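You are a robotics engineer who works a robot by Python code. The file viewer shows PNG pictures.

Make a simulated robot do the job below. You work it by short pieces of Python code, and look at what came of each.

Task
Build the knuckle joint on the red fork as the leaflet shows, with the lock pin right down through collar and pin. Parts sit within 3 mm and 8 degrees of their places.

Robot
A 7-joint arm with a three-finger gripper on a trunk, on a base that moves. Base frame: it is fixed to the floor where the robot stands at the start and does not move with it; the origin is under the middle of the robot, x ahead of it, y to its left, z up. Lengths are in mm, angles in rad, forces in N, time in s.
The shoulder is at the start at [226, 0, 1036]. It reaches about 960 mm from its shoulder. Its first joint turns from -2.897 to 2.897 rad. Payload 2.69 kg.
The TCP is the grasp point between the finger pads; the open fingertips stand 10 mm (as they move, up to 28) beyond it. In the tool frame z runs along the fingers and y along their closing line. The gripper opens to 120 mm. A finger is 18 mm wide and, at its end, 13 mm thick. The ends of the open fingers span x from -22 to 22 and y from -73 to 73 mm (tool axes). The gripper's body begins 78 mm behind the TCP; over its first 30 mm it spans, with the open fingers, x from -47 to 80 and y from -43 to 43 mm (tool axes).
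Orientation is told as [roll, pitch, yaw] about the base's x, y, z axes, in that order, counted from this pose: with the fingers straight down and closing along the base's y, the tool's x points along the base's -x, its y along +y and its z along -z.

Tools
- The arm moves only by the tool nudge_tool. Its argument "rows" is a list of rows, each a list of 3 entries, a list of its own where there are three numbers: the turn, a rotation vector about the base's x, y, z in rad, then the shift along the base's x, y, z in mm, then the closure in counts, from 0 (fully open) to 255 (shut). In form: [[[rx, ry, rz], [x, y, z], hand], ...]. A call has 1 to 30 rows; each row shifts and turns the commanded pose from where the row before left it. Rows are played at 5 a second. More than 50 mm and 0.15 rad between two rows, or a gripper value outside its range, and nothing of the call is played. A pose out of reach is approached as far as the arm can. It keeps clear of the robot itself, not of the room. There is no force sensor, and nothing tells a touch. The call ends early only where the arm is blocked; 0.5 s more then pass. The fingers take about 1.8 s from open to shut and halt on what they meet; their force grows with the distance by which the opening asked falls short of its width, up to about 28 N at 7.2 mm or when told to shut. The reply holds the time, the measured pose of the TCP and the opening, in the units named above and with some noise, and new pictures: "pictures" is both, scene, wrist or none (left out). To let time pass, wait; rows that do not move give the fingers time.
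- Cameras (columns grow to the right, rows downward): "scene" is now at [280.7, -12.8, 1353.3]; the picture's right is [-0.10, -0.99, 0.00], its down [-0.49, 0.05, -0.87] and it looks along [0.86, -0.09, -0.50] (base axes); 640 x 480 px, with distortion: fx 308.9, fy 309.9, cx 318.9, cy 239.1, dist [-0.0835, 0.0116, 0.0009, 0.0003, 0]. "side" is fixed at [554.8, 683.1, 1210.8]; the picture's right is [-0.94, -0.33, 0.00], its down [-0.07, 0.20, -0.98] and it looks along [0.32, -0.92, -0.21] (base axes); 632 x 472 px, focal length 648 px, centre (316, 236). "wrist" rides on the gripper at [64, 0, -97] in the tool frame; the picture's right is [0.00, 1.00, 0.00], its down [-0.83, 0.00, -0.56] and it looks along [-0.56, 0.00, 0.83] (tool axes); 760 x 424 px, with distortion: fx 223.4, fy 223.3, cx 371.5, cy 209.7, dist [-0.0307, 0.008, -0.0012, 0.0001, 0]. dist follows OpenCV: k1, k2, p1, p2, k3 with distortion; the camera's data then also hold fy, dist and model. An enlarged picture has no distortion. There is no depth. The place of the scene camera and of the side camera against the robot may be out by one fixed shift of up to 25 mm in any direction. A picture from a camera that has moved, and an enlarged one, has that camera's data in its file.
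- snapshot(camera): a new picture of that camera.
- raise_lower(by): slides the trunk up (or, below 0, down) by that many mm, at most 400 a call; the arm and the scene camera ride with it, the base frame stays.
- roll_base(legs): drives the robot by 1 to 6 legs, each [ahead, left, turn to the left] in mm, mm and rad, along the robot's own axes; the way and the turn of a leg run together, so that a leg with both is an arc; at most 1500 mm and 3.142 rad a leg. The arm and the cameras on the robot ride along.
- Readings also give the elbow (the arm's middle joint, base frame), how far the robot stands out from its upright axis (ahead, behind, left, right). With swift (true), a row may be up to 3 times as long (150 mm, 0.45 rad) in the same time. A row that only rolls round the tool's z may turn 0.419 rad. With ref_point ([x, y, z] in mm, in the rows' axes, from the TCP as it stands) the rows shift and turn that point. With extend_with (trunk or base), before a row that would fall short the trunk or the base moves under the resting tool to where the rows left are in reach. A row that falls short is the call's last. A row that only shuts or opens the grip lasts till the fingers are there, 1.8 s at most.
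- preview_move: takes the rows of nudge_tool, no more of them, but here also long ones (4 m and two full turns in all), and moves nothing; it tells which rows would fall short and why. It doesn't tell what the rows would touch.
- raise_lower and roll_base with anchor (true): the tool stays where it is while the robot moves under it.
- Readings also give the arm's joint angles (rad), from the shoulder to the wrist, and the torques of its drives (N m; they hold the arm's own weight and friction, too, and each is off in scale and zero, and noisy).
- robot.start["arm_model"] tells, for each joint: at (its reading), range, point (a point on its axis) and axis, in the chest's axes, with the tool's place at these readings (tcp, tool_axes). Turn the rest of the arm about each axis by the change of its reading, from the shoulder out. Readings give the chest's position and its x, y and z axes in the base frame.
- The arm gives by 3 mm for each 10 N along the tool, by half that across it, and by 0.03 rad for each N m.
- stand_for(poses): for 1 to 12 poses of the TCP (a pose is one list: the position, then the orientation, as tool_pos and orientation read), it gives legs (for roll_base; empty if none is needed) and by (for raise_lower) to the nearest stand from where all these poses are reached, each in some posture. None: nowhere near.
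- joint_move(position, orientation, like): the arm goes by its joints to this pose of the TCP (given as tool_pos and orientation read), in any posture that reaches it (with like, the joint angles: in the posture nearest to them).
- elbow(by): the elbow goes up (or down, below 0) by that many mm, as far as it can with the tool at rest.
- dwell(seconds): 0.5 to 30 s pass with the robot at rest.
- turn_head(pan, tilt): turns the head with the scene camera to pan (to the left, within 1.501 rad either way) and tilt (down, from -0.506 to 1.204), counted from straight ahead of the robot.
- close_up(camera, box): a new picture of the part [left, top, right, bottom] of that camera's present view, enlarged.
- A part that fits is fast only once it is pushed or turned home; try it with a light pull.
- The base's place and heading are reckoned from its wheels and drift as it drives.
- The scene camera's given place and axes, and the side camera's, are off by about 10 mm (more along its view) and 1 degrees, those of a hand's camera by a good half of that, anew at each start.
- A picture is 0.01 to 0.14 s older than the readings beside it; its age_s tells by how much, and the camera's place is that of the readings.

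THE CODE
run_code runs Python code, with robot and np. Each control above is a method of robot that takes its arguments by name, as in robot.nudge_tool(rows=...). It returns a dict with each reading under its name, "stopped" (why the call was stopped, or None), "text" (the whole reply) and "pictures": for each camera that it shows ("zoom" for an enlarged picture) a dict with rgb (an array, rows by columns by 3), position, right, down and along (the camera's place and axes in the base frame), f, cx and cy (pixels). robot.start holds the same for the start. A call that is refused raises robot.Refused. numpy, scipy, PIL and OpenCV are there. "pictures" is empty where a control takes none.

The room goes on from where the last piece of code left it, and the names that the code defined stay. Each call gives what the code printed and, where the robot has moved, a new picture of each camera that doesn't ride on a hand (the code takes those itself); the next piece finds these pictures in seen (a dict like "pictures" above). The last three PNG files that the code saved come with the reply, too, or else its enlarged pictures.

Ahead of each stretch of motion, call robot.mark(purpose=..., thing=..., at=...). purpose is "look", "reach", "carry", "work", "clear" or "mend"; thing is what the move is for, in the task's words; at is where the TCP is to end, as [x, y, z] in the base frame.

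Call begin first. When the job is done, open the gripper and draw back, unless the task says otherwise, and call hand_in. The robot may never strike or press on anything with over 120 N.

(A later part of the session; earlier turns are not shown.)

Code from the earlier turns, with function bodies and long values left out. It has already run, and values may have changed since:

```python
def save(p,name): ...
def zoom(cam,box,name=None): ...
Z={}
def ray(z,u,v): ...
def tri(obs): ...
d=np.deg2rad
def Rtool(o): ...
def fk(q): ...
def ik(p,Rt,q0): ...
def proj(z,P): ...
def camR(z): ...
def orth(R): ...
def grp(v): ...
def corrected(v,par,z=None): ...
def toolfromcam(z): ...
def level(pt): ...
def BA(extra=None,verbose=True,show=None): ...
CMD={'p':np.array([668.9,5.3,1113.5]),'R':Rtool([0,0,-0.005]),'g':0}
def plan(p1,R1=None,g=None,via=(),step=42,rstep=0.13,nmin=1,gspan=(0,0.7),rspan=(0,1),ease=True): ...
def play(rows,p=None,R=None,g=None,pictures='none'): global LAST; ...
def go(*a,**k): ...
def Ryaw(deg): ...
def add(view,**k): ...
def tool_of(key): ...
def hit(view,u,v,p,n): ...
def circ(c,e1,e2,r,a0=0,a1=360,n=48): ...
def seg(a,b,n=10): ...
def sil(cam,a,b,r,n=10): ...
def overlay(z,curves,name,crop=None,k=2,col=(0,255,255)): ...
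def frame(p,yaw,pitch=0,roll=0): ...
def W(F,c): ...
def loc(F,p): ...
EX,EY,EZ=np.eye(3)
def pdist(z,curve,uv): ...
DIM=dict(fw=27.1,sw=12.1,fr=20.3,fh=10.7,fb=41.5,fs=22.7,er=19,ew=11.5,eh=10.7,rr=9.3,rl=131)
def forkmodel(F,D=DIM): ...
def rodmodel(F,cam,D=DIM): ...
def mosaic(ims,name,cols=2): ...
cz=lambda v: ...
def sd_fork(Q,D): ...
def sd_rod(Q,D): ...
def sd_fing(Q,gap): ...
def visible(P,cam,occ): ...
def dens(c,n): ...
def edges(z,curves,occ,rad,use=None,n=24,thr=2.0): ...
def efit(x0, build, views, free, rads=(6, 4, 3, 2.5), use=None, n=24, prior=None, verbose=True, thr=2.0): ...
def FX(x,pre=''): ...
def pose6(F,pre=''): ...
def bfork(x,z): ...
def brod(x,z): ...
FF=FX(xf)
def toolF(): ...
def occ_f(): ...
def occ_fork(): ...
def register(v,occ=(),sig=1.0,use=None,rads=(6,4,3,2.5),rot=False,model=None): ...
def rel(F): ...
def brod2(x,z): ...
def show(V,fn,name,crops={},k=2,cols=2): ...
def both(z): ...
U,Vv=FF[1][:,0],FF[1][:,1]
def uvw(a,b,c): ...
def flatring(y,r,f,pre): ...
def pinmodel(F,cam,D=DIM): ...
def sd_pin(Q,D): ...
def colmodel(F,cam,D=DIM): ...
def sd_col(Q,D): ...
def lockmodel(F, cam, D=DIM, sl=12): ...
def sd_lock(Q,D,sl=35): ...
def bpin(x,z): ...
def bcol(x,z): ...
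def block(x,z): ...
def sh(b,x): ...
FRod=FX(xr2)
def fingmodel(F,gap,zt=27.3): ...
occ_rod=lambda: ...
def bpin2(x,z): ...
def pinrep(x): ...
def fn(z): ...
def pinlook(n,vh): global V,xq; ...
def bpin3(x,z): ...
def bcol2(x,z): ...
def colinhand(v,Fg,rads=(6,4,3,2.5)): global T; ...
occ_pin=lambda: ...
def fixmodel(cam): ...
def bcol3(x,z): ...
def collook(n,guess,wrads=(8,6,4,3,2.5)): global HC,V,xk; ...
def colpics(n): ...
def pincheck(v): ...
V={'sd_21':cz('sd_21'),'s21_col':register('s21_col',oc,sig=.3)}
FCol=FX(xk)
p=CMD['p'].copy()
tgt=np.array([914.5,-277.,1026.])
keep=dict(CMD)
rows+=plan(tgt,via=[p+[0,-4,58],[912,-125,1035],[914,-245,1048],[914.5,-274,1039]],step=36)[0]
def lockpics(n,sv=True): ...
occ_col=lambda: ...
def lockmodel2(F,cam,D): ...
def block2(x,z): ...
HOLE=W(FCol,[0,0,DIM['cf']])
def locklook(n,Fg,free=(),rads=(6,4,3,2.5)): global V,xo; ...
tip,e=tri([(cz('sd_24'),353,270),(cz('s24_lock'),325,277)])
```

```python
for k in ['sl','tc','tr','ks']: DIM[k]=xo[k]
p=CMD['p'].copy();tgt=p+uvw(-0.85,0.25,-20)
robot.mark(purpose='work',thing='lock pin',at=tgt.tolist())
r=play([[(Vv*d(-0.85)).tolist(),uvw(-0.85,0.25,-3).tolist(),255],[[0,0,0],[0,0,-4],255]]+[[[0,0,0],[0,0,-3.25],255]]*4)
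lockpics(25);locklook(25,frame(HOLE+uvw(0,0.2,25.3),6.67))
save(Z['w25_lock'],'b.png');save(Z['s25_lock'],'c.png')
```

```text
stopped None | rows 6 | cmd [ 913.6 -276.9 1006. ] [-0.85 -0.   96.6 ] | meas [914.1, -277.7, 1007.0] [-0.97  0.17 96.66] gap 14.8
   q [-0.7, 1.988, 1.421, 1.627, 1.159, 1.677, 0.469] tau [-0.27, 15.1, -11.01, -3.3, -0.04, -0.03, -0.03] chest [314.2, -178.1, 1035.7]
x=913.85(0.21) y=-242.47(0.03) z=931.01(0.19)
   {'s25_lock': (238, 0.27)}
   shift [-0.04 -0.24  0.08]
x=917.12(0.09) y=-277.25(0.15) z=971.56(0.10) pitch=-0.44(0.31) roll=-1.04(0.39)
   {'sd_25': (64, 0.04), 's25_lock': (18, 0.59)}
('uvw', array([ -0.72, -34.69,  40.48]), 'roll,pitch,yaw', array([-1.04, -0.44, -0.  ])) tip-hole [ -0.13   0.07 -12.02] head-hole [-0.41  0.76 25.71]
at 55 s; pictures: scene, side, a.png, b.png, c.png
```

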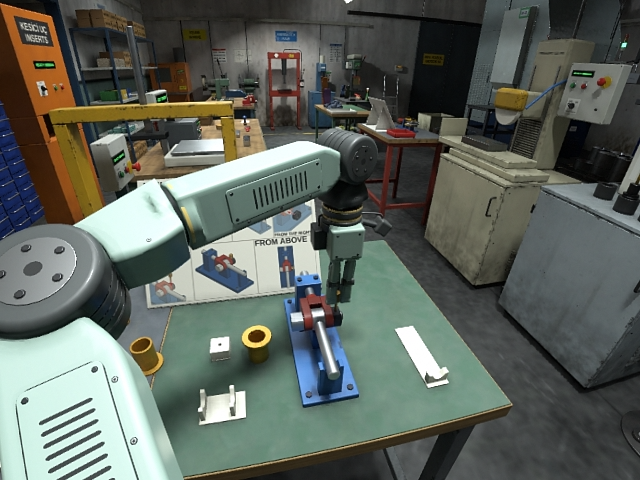

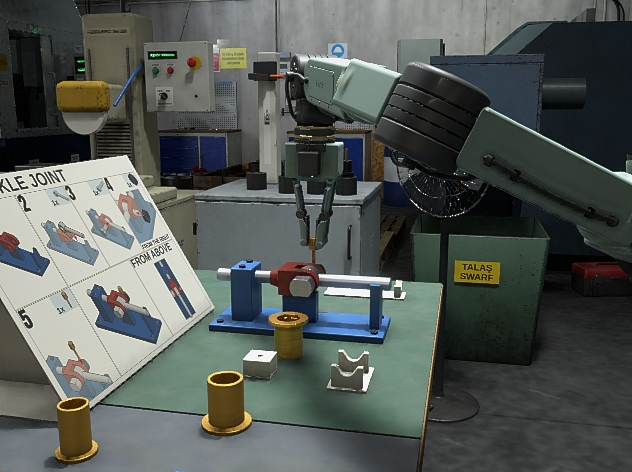

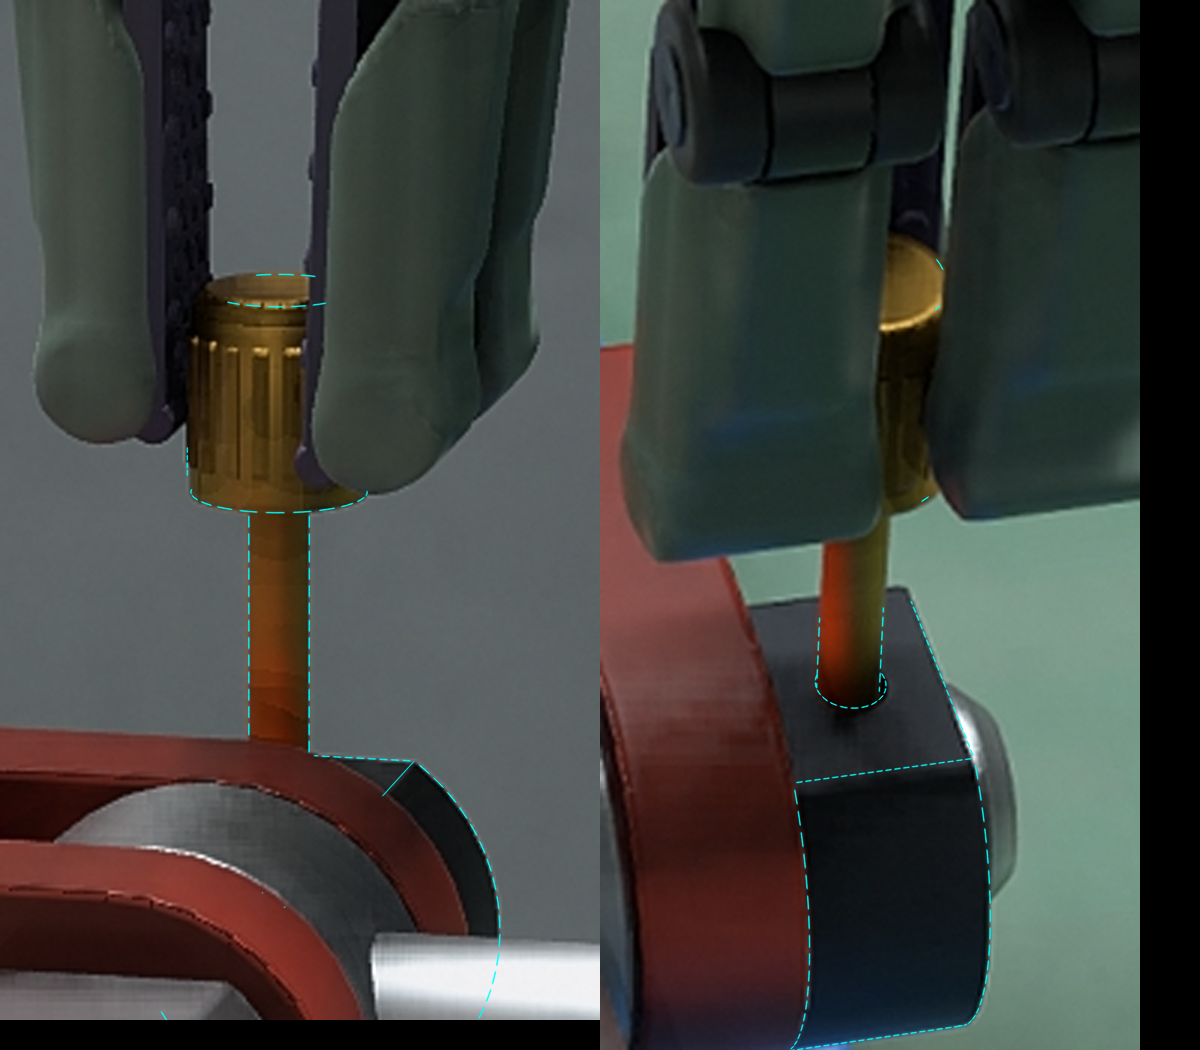

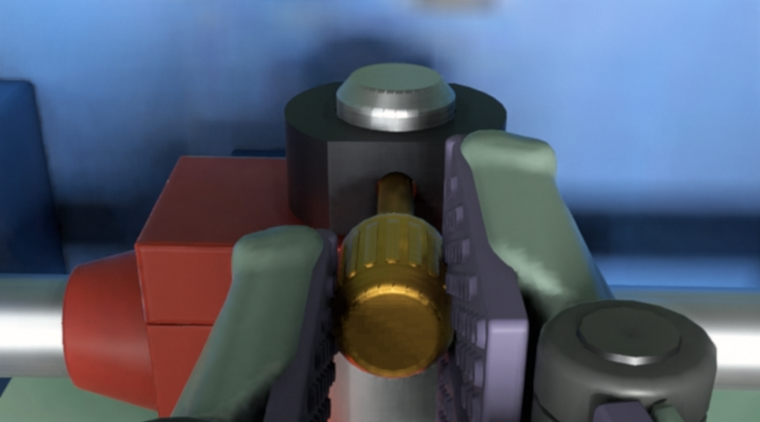

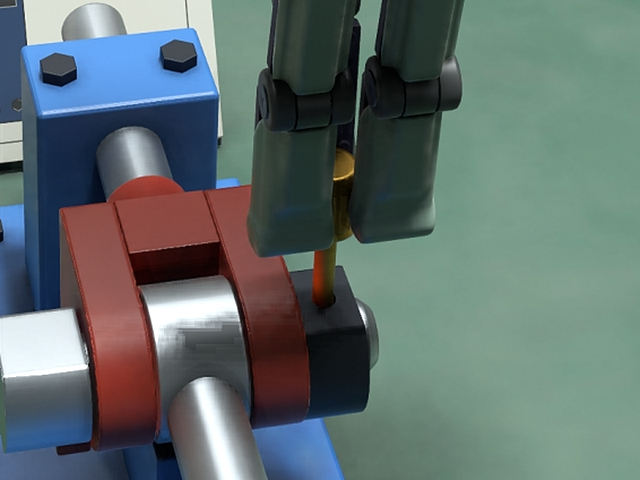

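```python
p=CMD['p'].copy();tgt=p+uvw(0.15,-1.1,-17.5)
robot.mark(purpose='work',thing='lock pin',at=tgt.tolist())
r=play([[[0,0,0],uvw(0.15,-0.1,-3).tolist(),255],[[0,0,0],uvw(0,-0.1,-4).tolist(),255],[[0,0,0],uvw(0,-0.1,-4).tolist(),255],[[0,0,0],uvw(0,-0.3,-3.5).tolist(),255],[[0,0,0],uvw(0,-0.5,-3).tolist(),255]])
lockpics(26);
Z['s26_head']=zoom('scene',[285,282,357,337],'c.png')
xq=pincheck('s26_head')
locklook(26,frame(HOLE+uvw(0,-0.4,8.2),6.67))
save(Z['w26_lock'],'b.png')
```

```text
stopped None | rows 5 | cmd [ 913.9 -277.9  988.5] [-0.85 -0.   96.6 ] | meas [916.3, -277.4, 989.8] [-0.92 -0.11 96.66] gap 14.8
   q [-0.7, 1.967, 1.442, 1.649, 1.178, 1.653, 0.457] tau [0.49, 15.57, -10.99, -3.13, -0.22, -0.47, -0.13] chest [314.1, -178.0, 1035.7]
x=913.64(0.25) y=-242.61(0.03) z=931.18(0.22)
   {'s26_head': (234, 0.49)}
   shift [ 0.17 -0.1  -0.09]
x=910.36(0.04) y=-214.78(0.02) pitch=-0.92(0.23)
   {'s': (282, 0.28)}
('uvw', array([-0.19, 28.14, -0.4 ]), 'roll,pitch,yaw', array([ 0.  , -0.92, -0.05])) tip [ -0.26 -49.53  -0.4 ]
x=913.71(0.22) y=-242.52(0.03) z=931.03(0.20)
   {'s26_lock': (232, 0.26)}
   shift [ 0.1  -0.19  0.05]
x=917.47(0.15) y=-278.89(0.31) z=954.20(0.14) pitch=-1.12(0.66) roll=-0.72(0.94)
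   {'sd_26': (35, 0.31), 's26_lock': (3, 0.39)}
('uvw', array([ -0.57, -36.37,  23.12]), 'roll,pitch,yaw', array([-0.72, -1.12, -0.  ])) tip-hole [  0.48  -1.4  -29.38] head-hole [-0.26 -0.92  8.35]
at 56 s; pictures: scene, side, c.png, a.png, b.png
```

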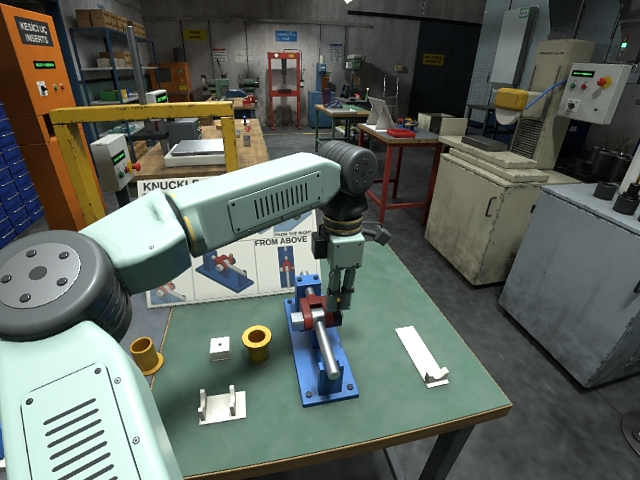

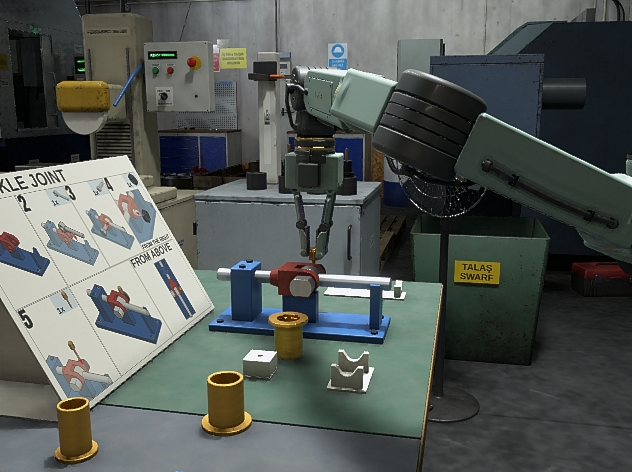

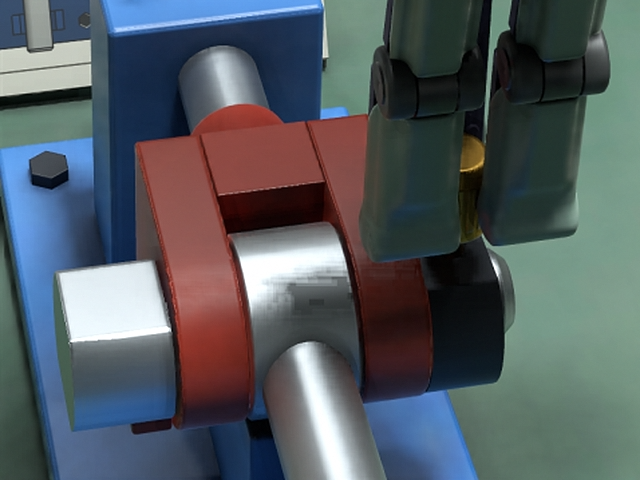

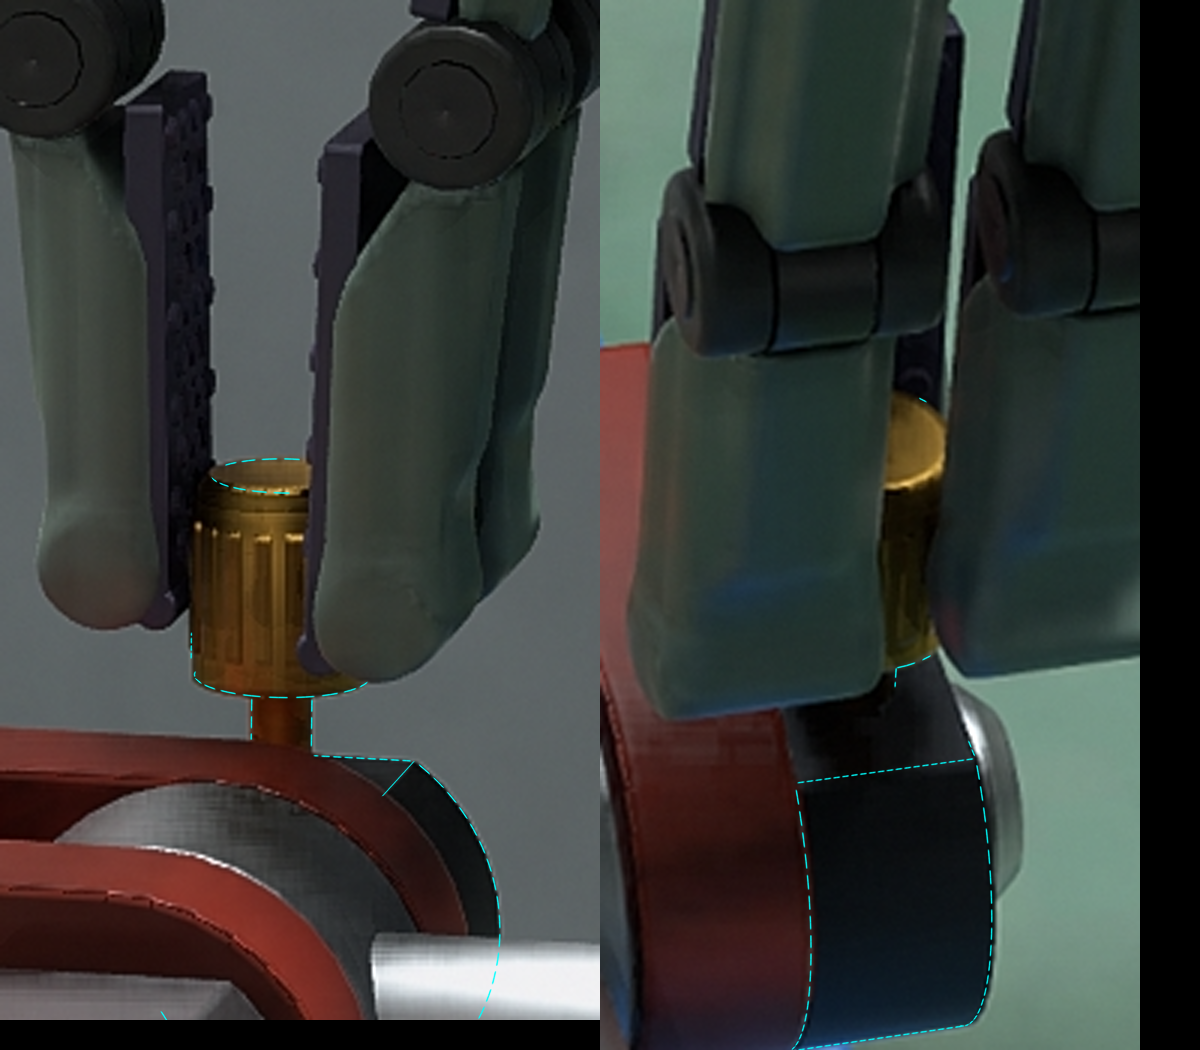

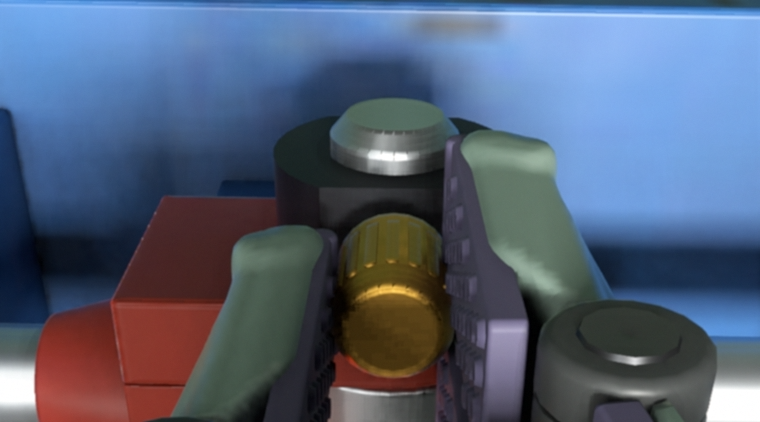

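```python
FPin=FX(xq)
p=CMD['p'].copy();tgt=p+uvw(0.1,-0.3,-9.3)
robot.mark(purpose='work',thing='lock pin',at=tgt.tolist())
r=play([[[0,0,0],uvw(0.1,-0.3,-2.5).tolist(),255],[[0,0,0],[0,0,-2.5],255],[[0,0,0],[0,0,-2.5],255],[[0,0,0],[0,0,-1.8],255]])
lockpics(27)
def headz(v):
    # height of the head's top over the collar, from the side camera
    def b(x,z): 
        F=FX(x);return lockmodel2(F,z['position'],x),[(F,lambda Q:sd_lock(Q,x,x['sl']-x['tc'])),occ_f(),occ_fork(),occ_col()]
    x,E=efit({**DIM,**pose6(frame(HOLE+uvw(0,-0.4,0.3),6.67))},b,{v:cz(v)},['x','z'],rads=(6,4,3),thr=1.5);print('head underside - collar top',((FX(x)[0]-HOLE)@FF[1]).round(2));return x
x=headz('sd_27')
overlay(cz('sd_27'),list(lockmodel2(FX(x),cz('sd_27')['position'],x).values()),'b.png',(250,150,470,380),4);
```

```text
stopped None | rows 4 | cmd [ 914.  -278.2  979.2] [-0.85 -0.   96.6 ] | meas [915.6, -278.2, 980.4] [-1.03e+00  6.00e-02  9.66e+01] gap 14.8
   q [-0.702, 1.957, 1.452, 1.662, 1.189, 1.639, 0.454] tau [0.04, 15.04, -10.4, -3.05, -0.23, -0.16, -0.13] chest [314.1, -178.1, 1035.8]
x=916.88(0.55) z=946.04(0.13)
   {'sd_27': (13, 0.98)}
head underside - collar top [-0.78 -0.31  0.18]
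at 57 s; pictures: scene, side, a.png, c.png, b.png
```

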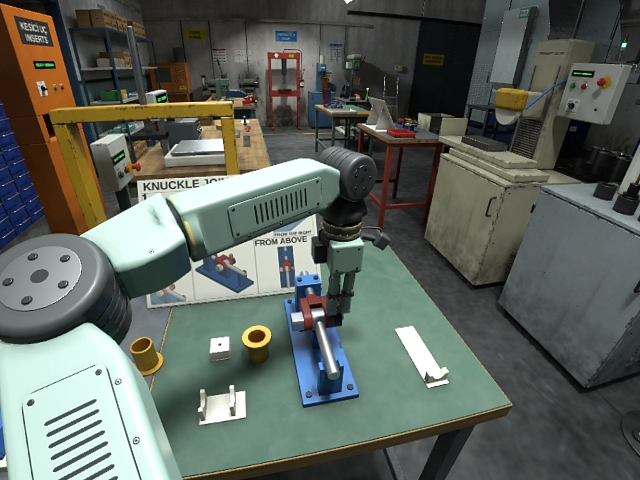

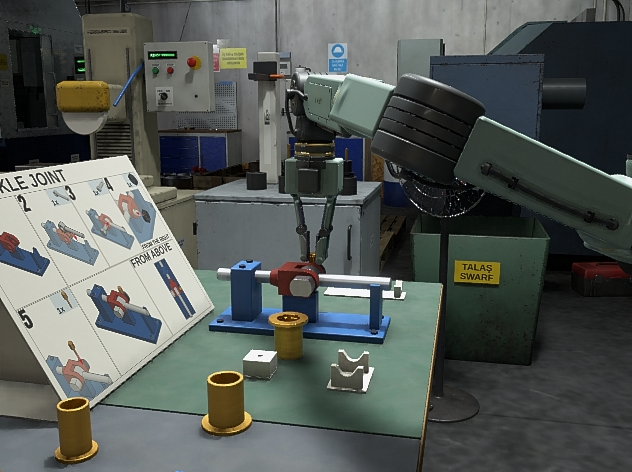

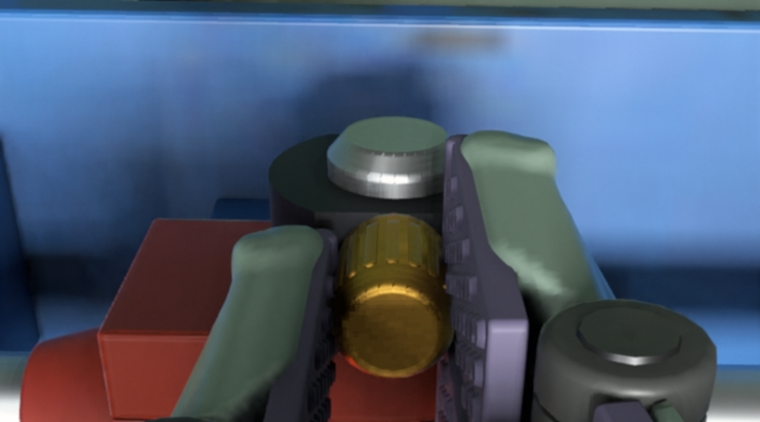

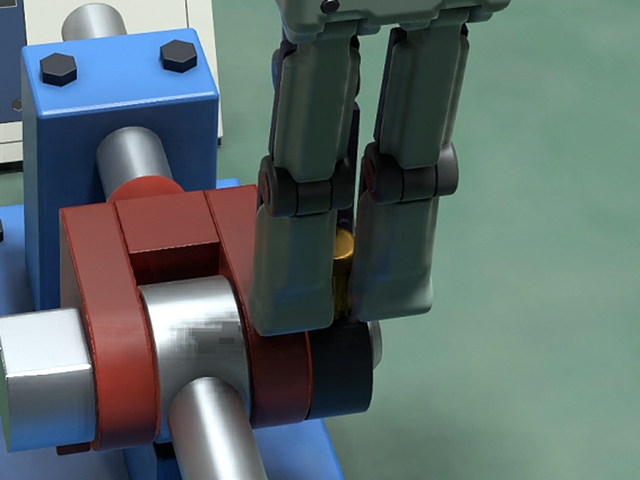

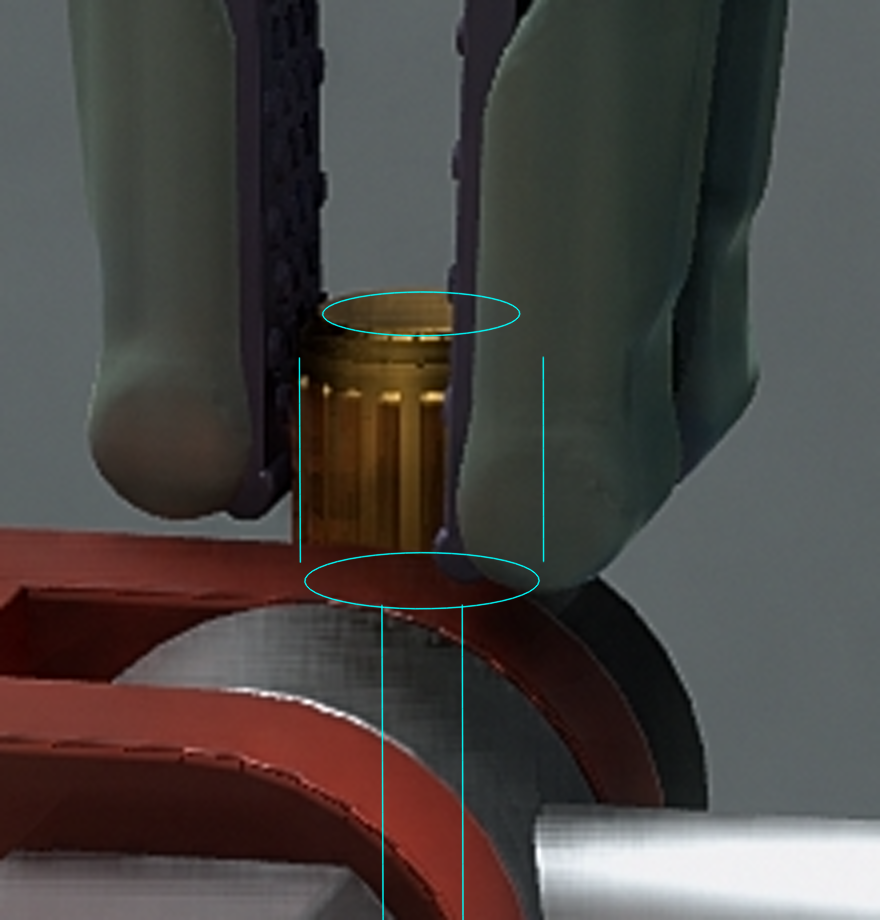

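```python
robot.mark(purpose='work',thing='lock pin',at=(CMD['p']+[0,0,-2.5]).tolist())
r=play([[[0,0,0],[0,0,-1.25],255]]*2)
lockpics(28,False);x=headz('sd_28')
def cut(v,b,k=4): return overlay(Z[v],[],None,b,k)
mosaic([cut('sd_27',(260,190,460,350)),cut('sd_28',(260,190,460,350)),cut('w27_lock',(290,100,490,390),2),cut('w28_lock',(290,100,490,390),2)],'a.png')
```

```text
stopped None | rows 2 | cmd [ 914.  -278.2  976.7] [-0.85 -0.   96.6 ] | meas [915.5, -278.2, 980.4] [-1.090e+00  6.000e-02  9.666e+01] gap 14.8
   q [-0.702, 1.957, 1.452, 1.663, 1.19, 1.637, 0.452] tau [-0.05, 13.18, -8.65, -1.96, -0.15, -0.26, -0.1] chest [313.8, -178.0, 1035.9]
x=917.40(0.29) z=945.66(0.13)
   {'sd_28': (12, 0.63)}
head underside - collar top [-0.26 -0.37 -0.2 ]
at 58 s; pictures: scene, side, a.png
```

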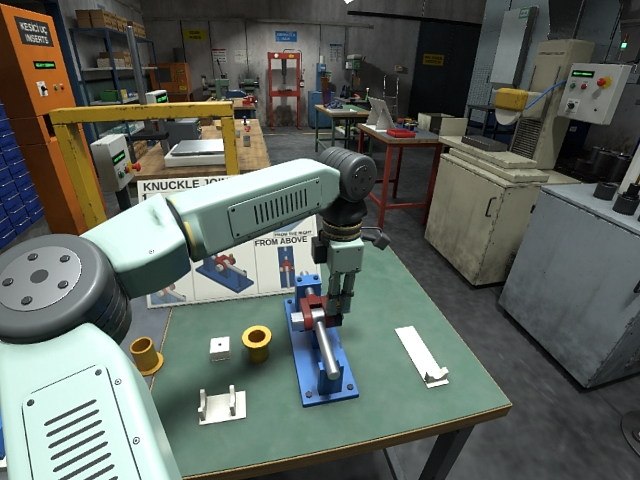

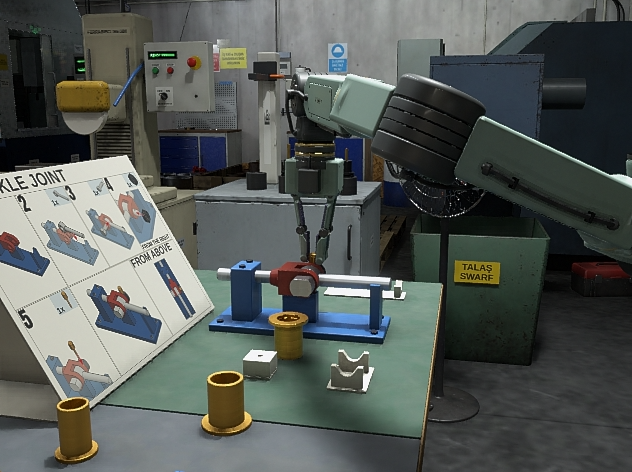

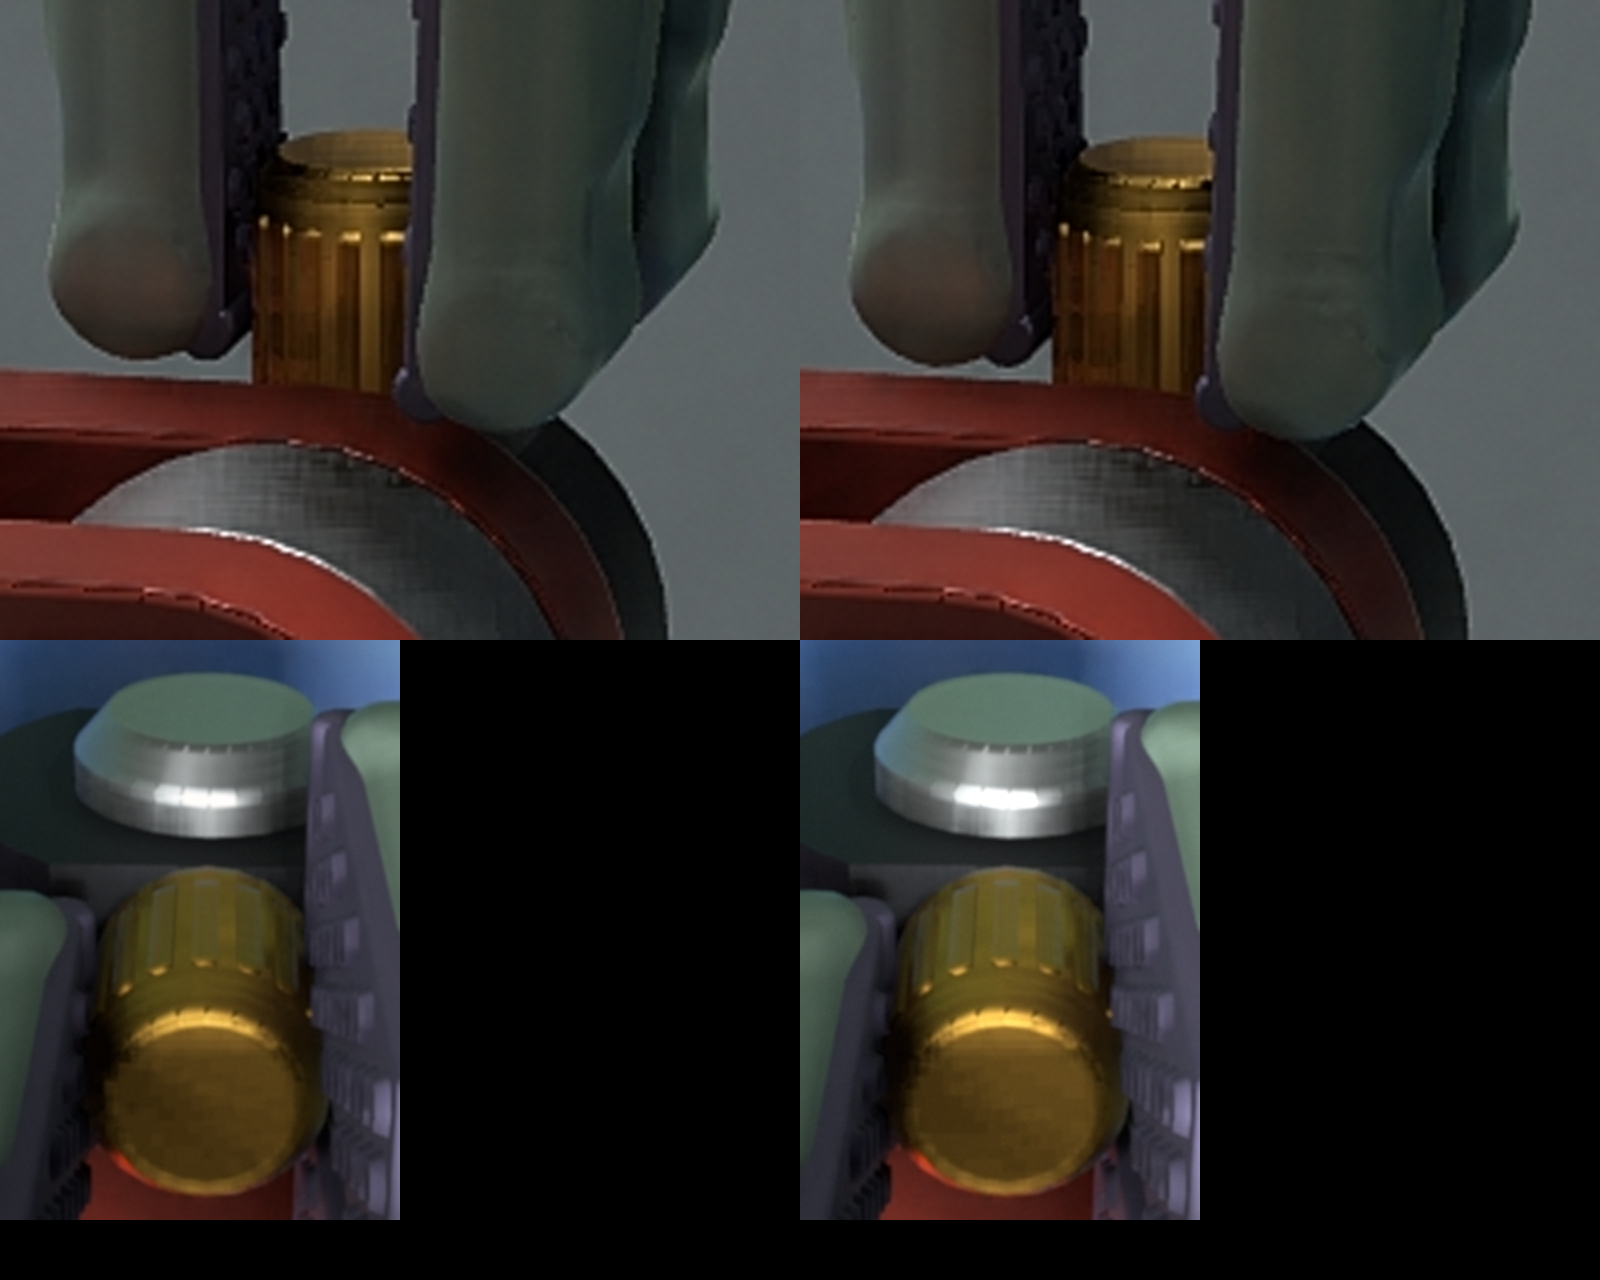

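```python
robot.mark(purpose='work',thing='lock pin',at=(CMD['p']+[0,0,5.4]).tolist())
r=play([[[0,0,0],[0,0,2.7],255]]*2)
lockpics(29,False);x=headz('sd_29')
mosaic([cut('sd_28',(260,190,460,350)),cut('sd_29',(260,190,460,350)),cut('w28_lock',(290,100,490,390),2),cut('w29_lock',(290,100,490,390),2)],'a.png')
```

```text
stopped None | rows 2 | cmd [ 914.  -278.2  982.1] [-0.85 -0.   96.6 ] | meas [914.3, -278.2, 983.0] [-1.03  0.11 96.66] gap 14.8
   q [-0.702, 1.958, 1.449, 1.66, 1.187, 1.641, 0.454] tau [-0.15, 16.32, -11.22, -3.24, -0.02, -0.05, -0.06] chest [314.1, -178.1, 1035.7]
x=917.35(0.17) z=947.02(0.13)
   {'sd_29': (18, 0.68)}
head underside - collar top [-0.32 -0.36  1.16]
at 58 s; pictures: scene, side, a.png
```

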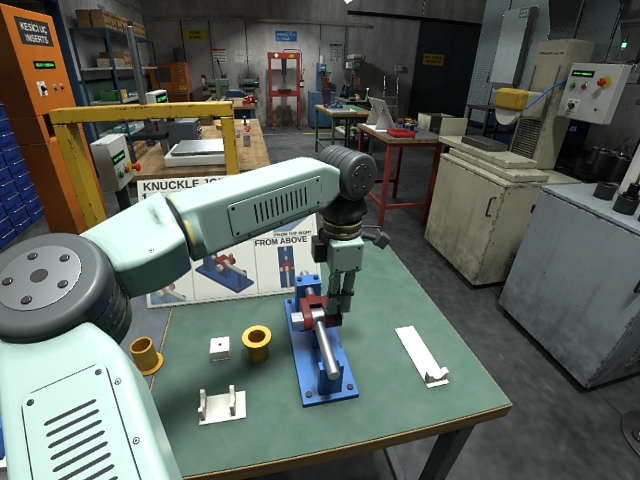

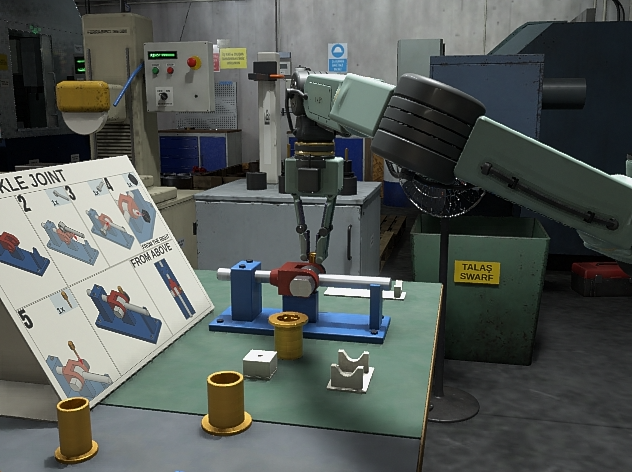

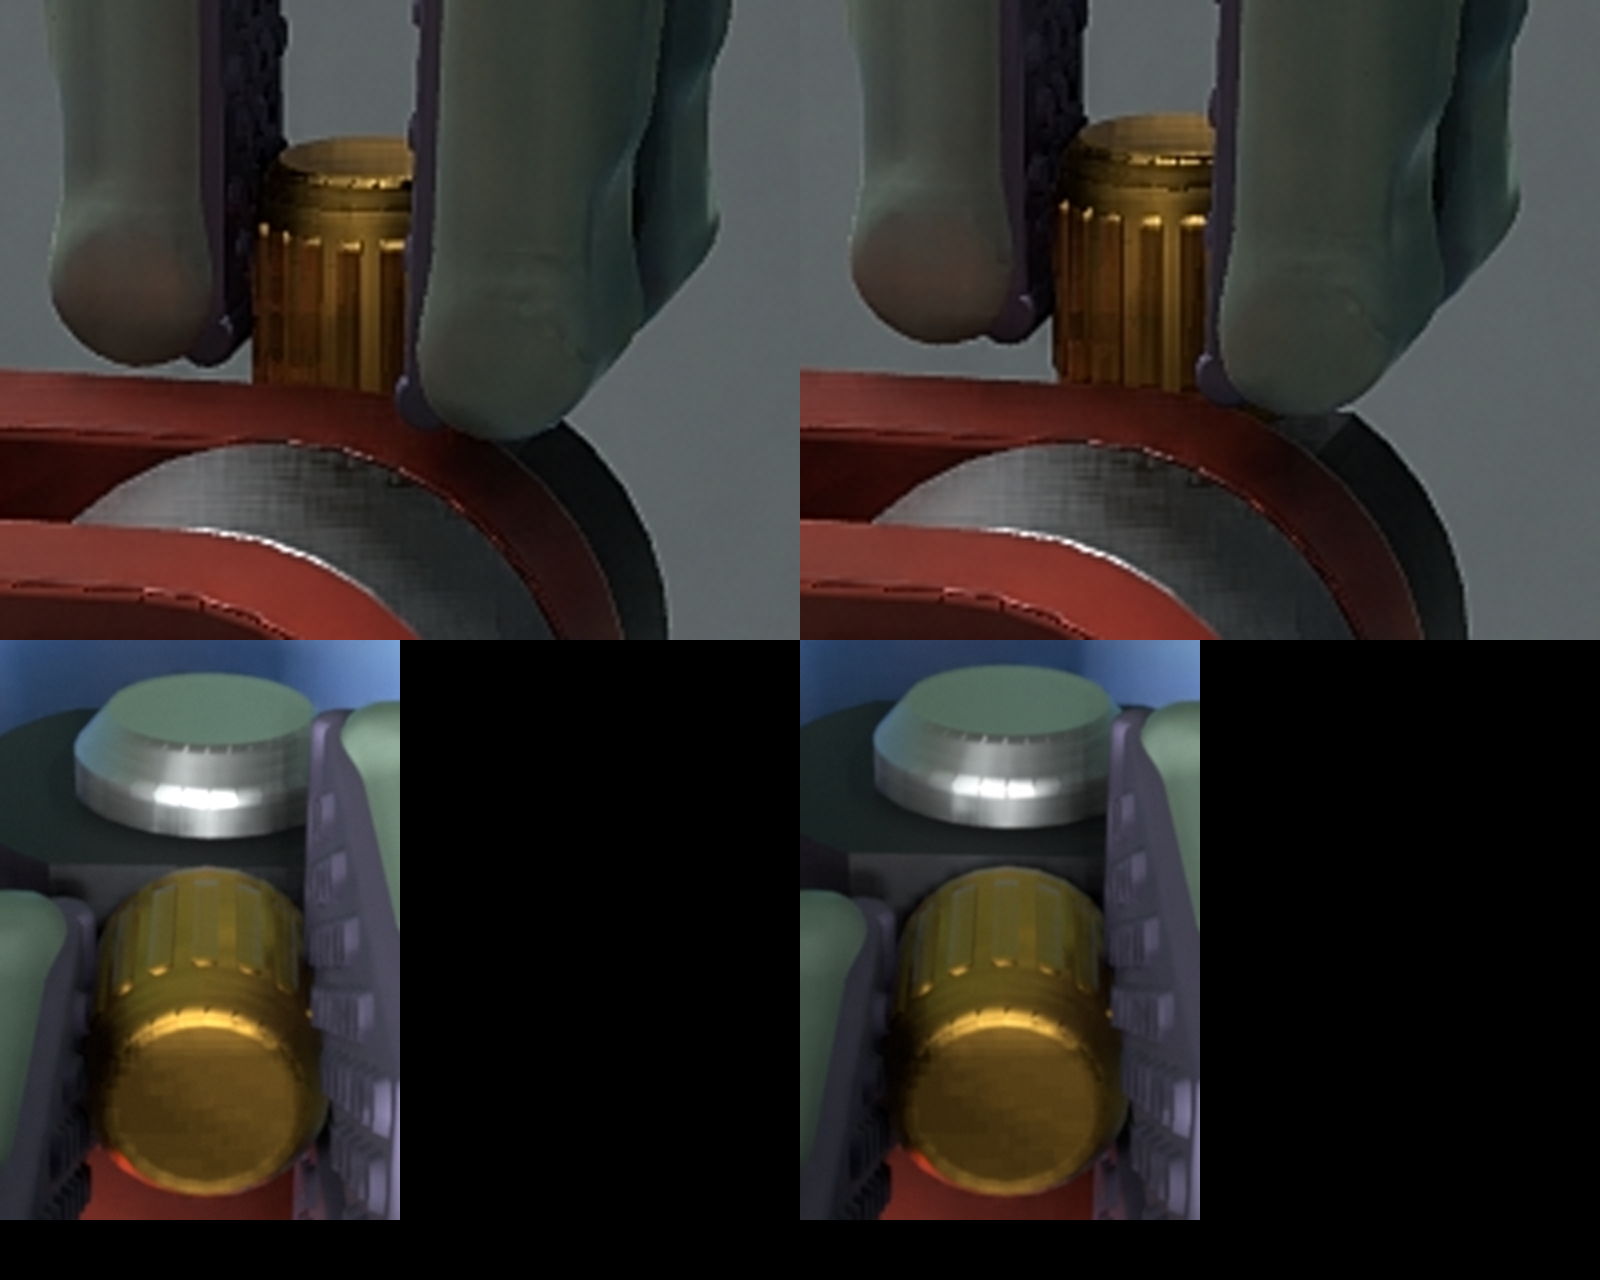

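```python
p=CMD['p'].copy()
robot.mark(purpose='work',thing='lock pin',at=(p+[0,0,-2.8]).tolist())
r=play([[[0,0,0],[0,0,-2.5],255],[[0,0,0],[0,0,-3],255],[[0,0,0],[0,0,-3],255]])
lockpics(30,False);x=headz('sd_30')
play([[[0,0,0],[0,0,2.8],255]]*2)
p=CMD['p'].copy();tgt=p+uvw(-70,-45,115)
robot.mark(purpose='clear',thing='lock pin',at=tgt.tolist())
play([[[0,0,0],[0,0,0],190]])
r=go(tgt,Ryaw(96.6),g=0,via=[p+[0,0,22],p+uvw(-12,-8,65)],step=30,gspan=(0.25,1))
Z['f_sc']=zoom('scene',[280,280,360,345],'a.png')
Z['f_sd']=zoom('side',[255,235,360,314],'b.png')
r=robot.snapshot(camera='wrist');save(r['pictures']['wrist'],'c.png')
```

```text
stopped None | rows 3 | cmd [ 914.  -278.2  973.6] [-0.85 -0.   96.6 ] | meas [914.3, -278.8, 981.1] [-1.2   0.17 96.66] gap 14.8
   q [-0.702, 1.955, 1.452, 1.665, 1.194, 1.634, 0.452] tau [-0.19, 11.24, -6.44, -0.94, -0.23, -0.3, -0.09] chest [313.7, -179.2, 1035.7]
x=917.46(0.16) z=945.49(0.13)
   {'sd_30': (15, 0.54)}
head underside - collar top [-0.2  -0.38 -0.37]
stopped None | rows 2 | cmd [ 914.  -278.2  979.2] [-0.85 -0.   96.6 ] | meas [914.5, -278.9, 981.1] [-9.700e-01  6.000e-02  9.666e+01] gap 14.8
   q [-0.702, 1.957, 1.45, 1.663, 1.19, 1.637, 0.452] tau [0.31, 15.48, -10.4, -3.52, -0.19, 0.05, 0.0] chest [314.4, -179.9, 1037.0]
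stopped None | rows 1 | cmd [ 914.  -278.2  979.2] [-0.85 -0.   96.6 ] | meas [914.0, -279.0, 981.1] [-9.700e-01  6.000e-02  9.666e+01] gap 30.5
   q [-0.703, 1.957, 1.45, 1.665, 1.19, 1.637, 0.452] tau [-0.26, 14.91, -9.67, -3.47, 0.22, -0.16, -0.08] chest [314.3, -179.9, 1037.2]
stopped None | rows 7 | cmd [ 849.7 -331.  1094.2] [ 0.   0.  96.6] | meas [849.4, -330.9, 1095.1] [-0.17 -0.17 96.49] gap 119.2
   q [-0.625, 2.089, 1.248, 1.62, 1.021, 1.824, 0.298] tau [-0.49, 13.26, -9.64, -4.11, -0.17, -0.09, -0.01] chest [313.4, -179.7, 1034.8]
at 62 s; pictures: scene, side, a.png, b.png, c.png
```

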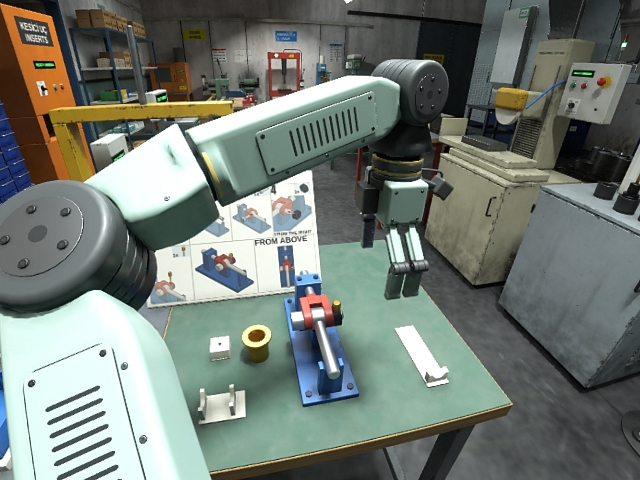

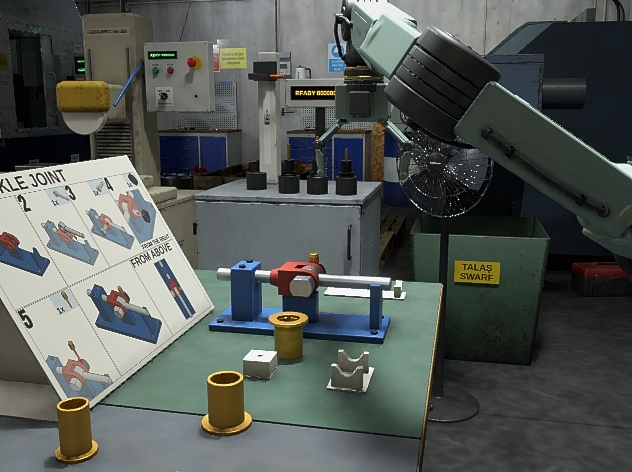

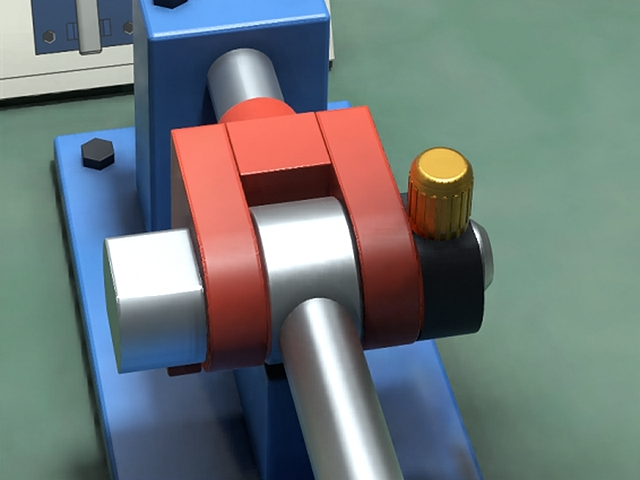

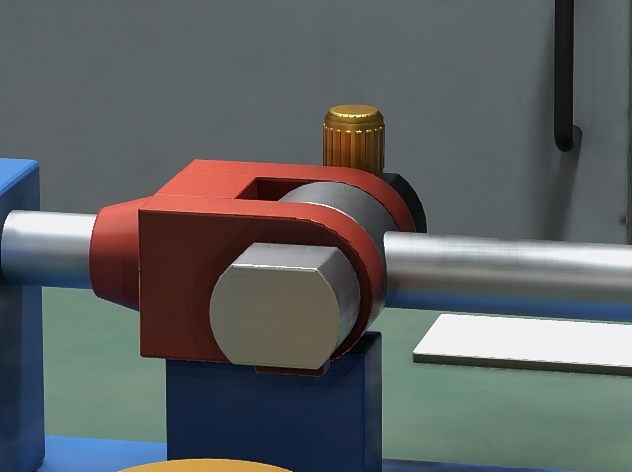

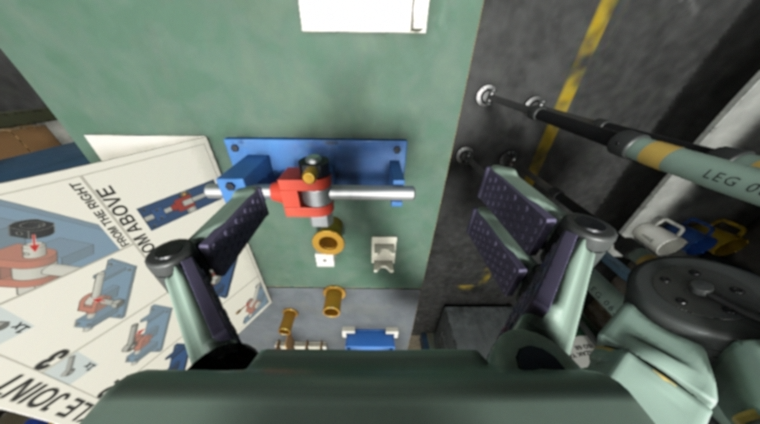

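```python
Z['s31_fin']=Z['f_sc'];Z['sd_31']=Z['f_sd'];Z['s31_rod']=zoom('scene',[275,280,365,395]);Z['sd_31r']=zoom('side',[265,235,400,335])
Z['w31_fin']=zoom('wrist',[255,140,382,225],'a.png')
FLk=frame(HOLE+uvw(0,-0.4,0),6.67);occ_lk=lambda:(FLk,lambda Q:sd_lock(Q,DIM))
oc=[occ_rod(),occ_pin(),occ_col(),occ_lk()]
V={'s31_fin':register('s31_fin',oc,sig=.3),'sd_31':cz('sd_31')};V2={'s31_rod':register('s31_rod',oc,sig=.3),'sd_31r':cz('sd_31r')}
allocc=lambda:[occ_fork(),occ_rod(),occ_pin(),occ_col(),occ_lk()]
for nm,model,F0,Vs,i,fr in [('rod',rodmodel,FRod,V2,1,['yaw','pitch']),('pin',pinmodel,FPin,V,2,['yaw','pitch','roll']),('collar',colmodel,FCol,V,3,['yaw','pitch','roll']),('lock pin',lockmodel2,FLk,V,4,['pitch','roll'])]:
    def b(x,z):
        F=FX(x);o=allocc();o[i]=(F,o[i][1]);return model(F,z['position'],x),o
    x,E=efit({**DIM,**pose6(F0)},b,Vs,['x','y','z']+fr,rads=(4,3,2.5),thr=1.2,verbose=False);print(nm,rel(FX(x)))
print('cheeks at +-',round(DIM['fw'],2),'collar top w',round(loc(FF,HOLE)[2],2))
a=np.asarray(robot.start['pictures']['side']['rgb']).astype(int);b_=np.asarray(robot.snapshot(camera='side')['pictures']['side']['rgb']).astype(int)
mosaic([a[140:].astype('uint8'),b_[140:].astype('uint8'),np.clip(np.abs(a-b_)*2,0,255)[140:].astype('uint8')],'b.png')
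```

```text
x=913.86(0.21) y=-242.57(0.03) z=931.04(0.18)
   {'s31_fin': (255, 0.26)}
   shift [-0.05 -0.13  0.04]
x=913.81(0.22) y=-242.46(0.05) z=931.11(0.19)
   {'s31_rod': (255, 0.24)}
   shift [ 0.01 -0.24 -0.03]
rod ('uvw', array([ 0.18,  0.11, -0.01]), 'roll,pitch,yaw', array([-0.  , -0.12, -0.13]))
pin ('uvw', array([ 0.07, 27.71, -0.34]), 'roll,pitch,yaw', array([-0.12, -0.88, -0.29]))
collar ('uvw', array([ -0.1 , -36.32,  -0.78]), 'roll,pitch,yaw', array([-0.03, -0.59, -0.07]))
lock pin ('uvw', array([ -0.3 , -36.62,  14.31]), 'roll,pitch,yaw', array([-1.2 , -1.15, -0.  ]))
cheeks at +- 27.33 collar top w 14.77
at 62 s; pictures: a.png, b.png
```

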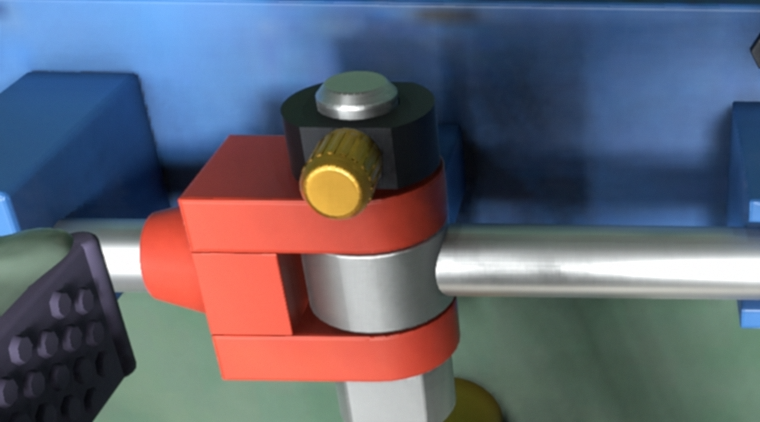

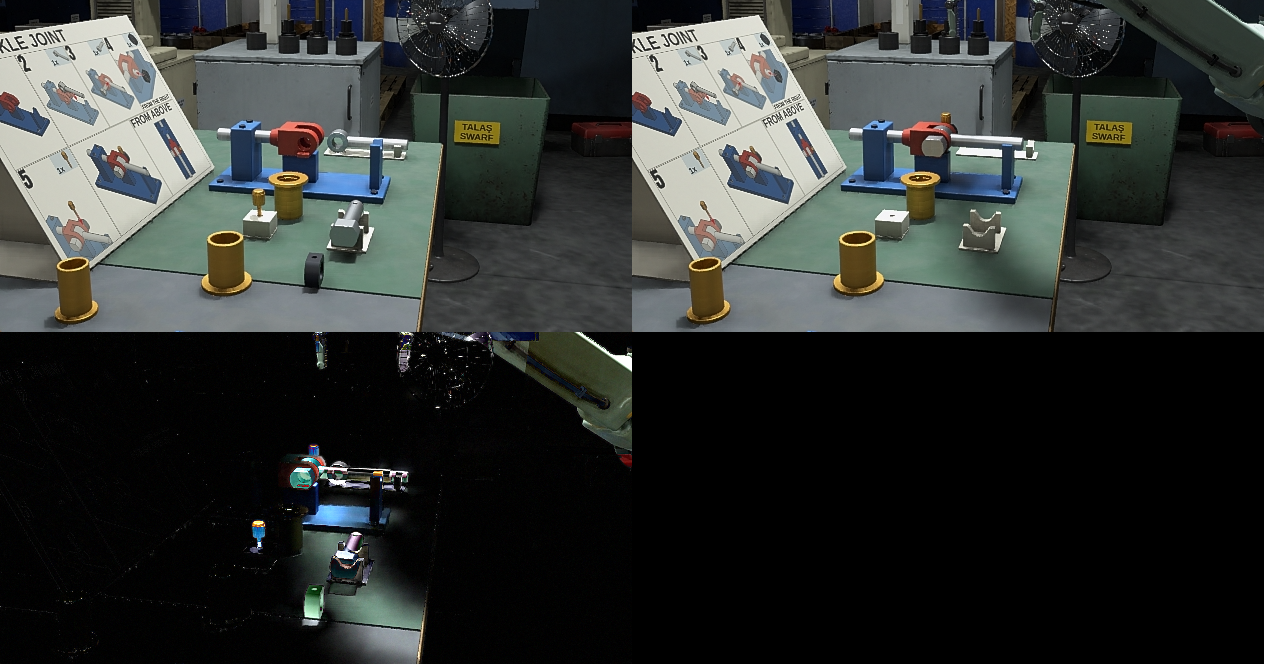

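Request:
hand_in()

```text
Handed in.
```

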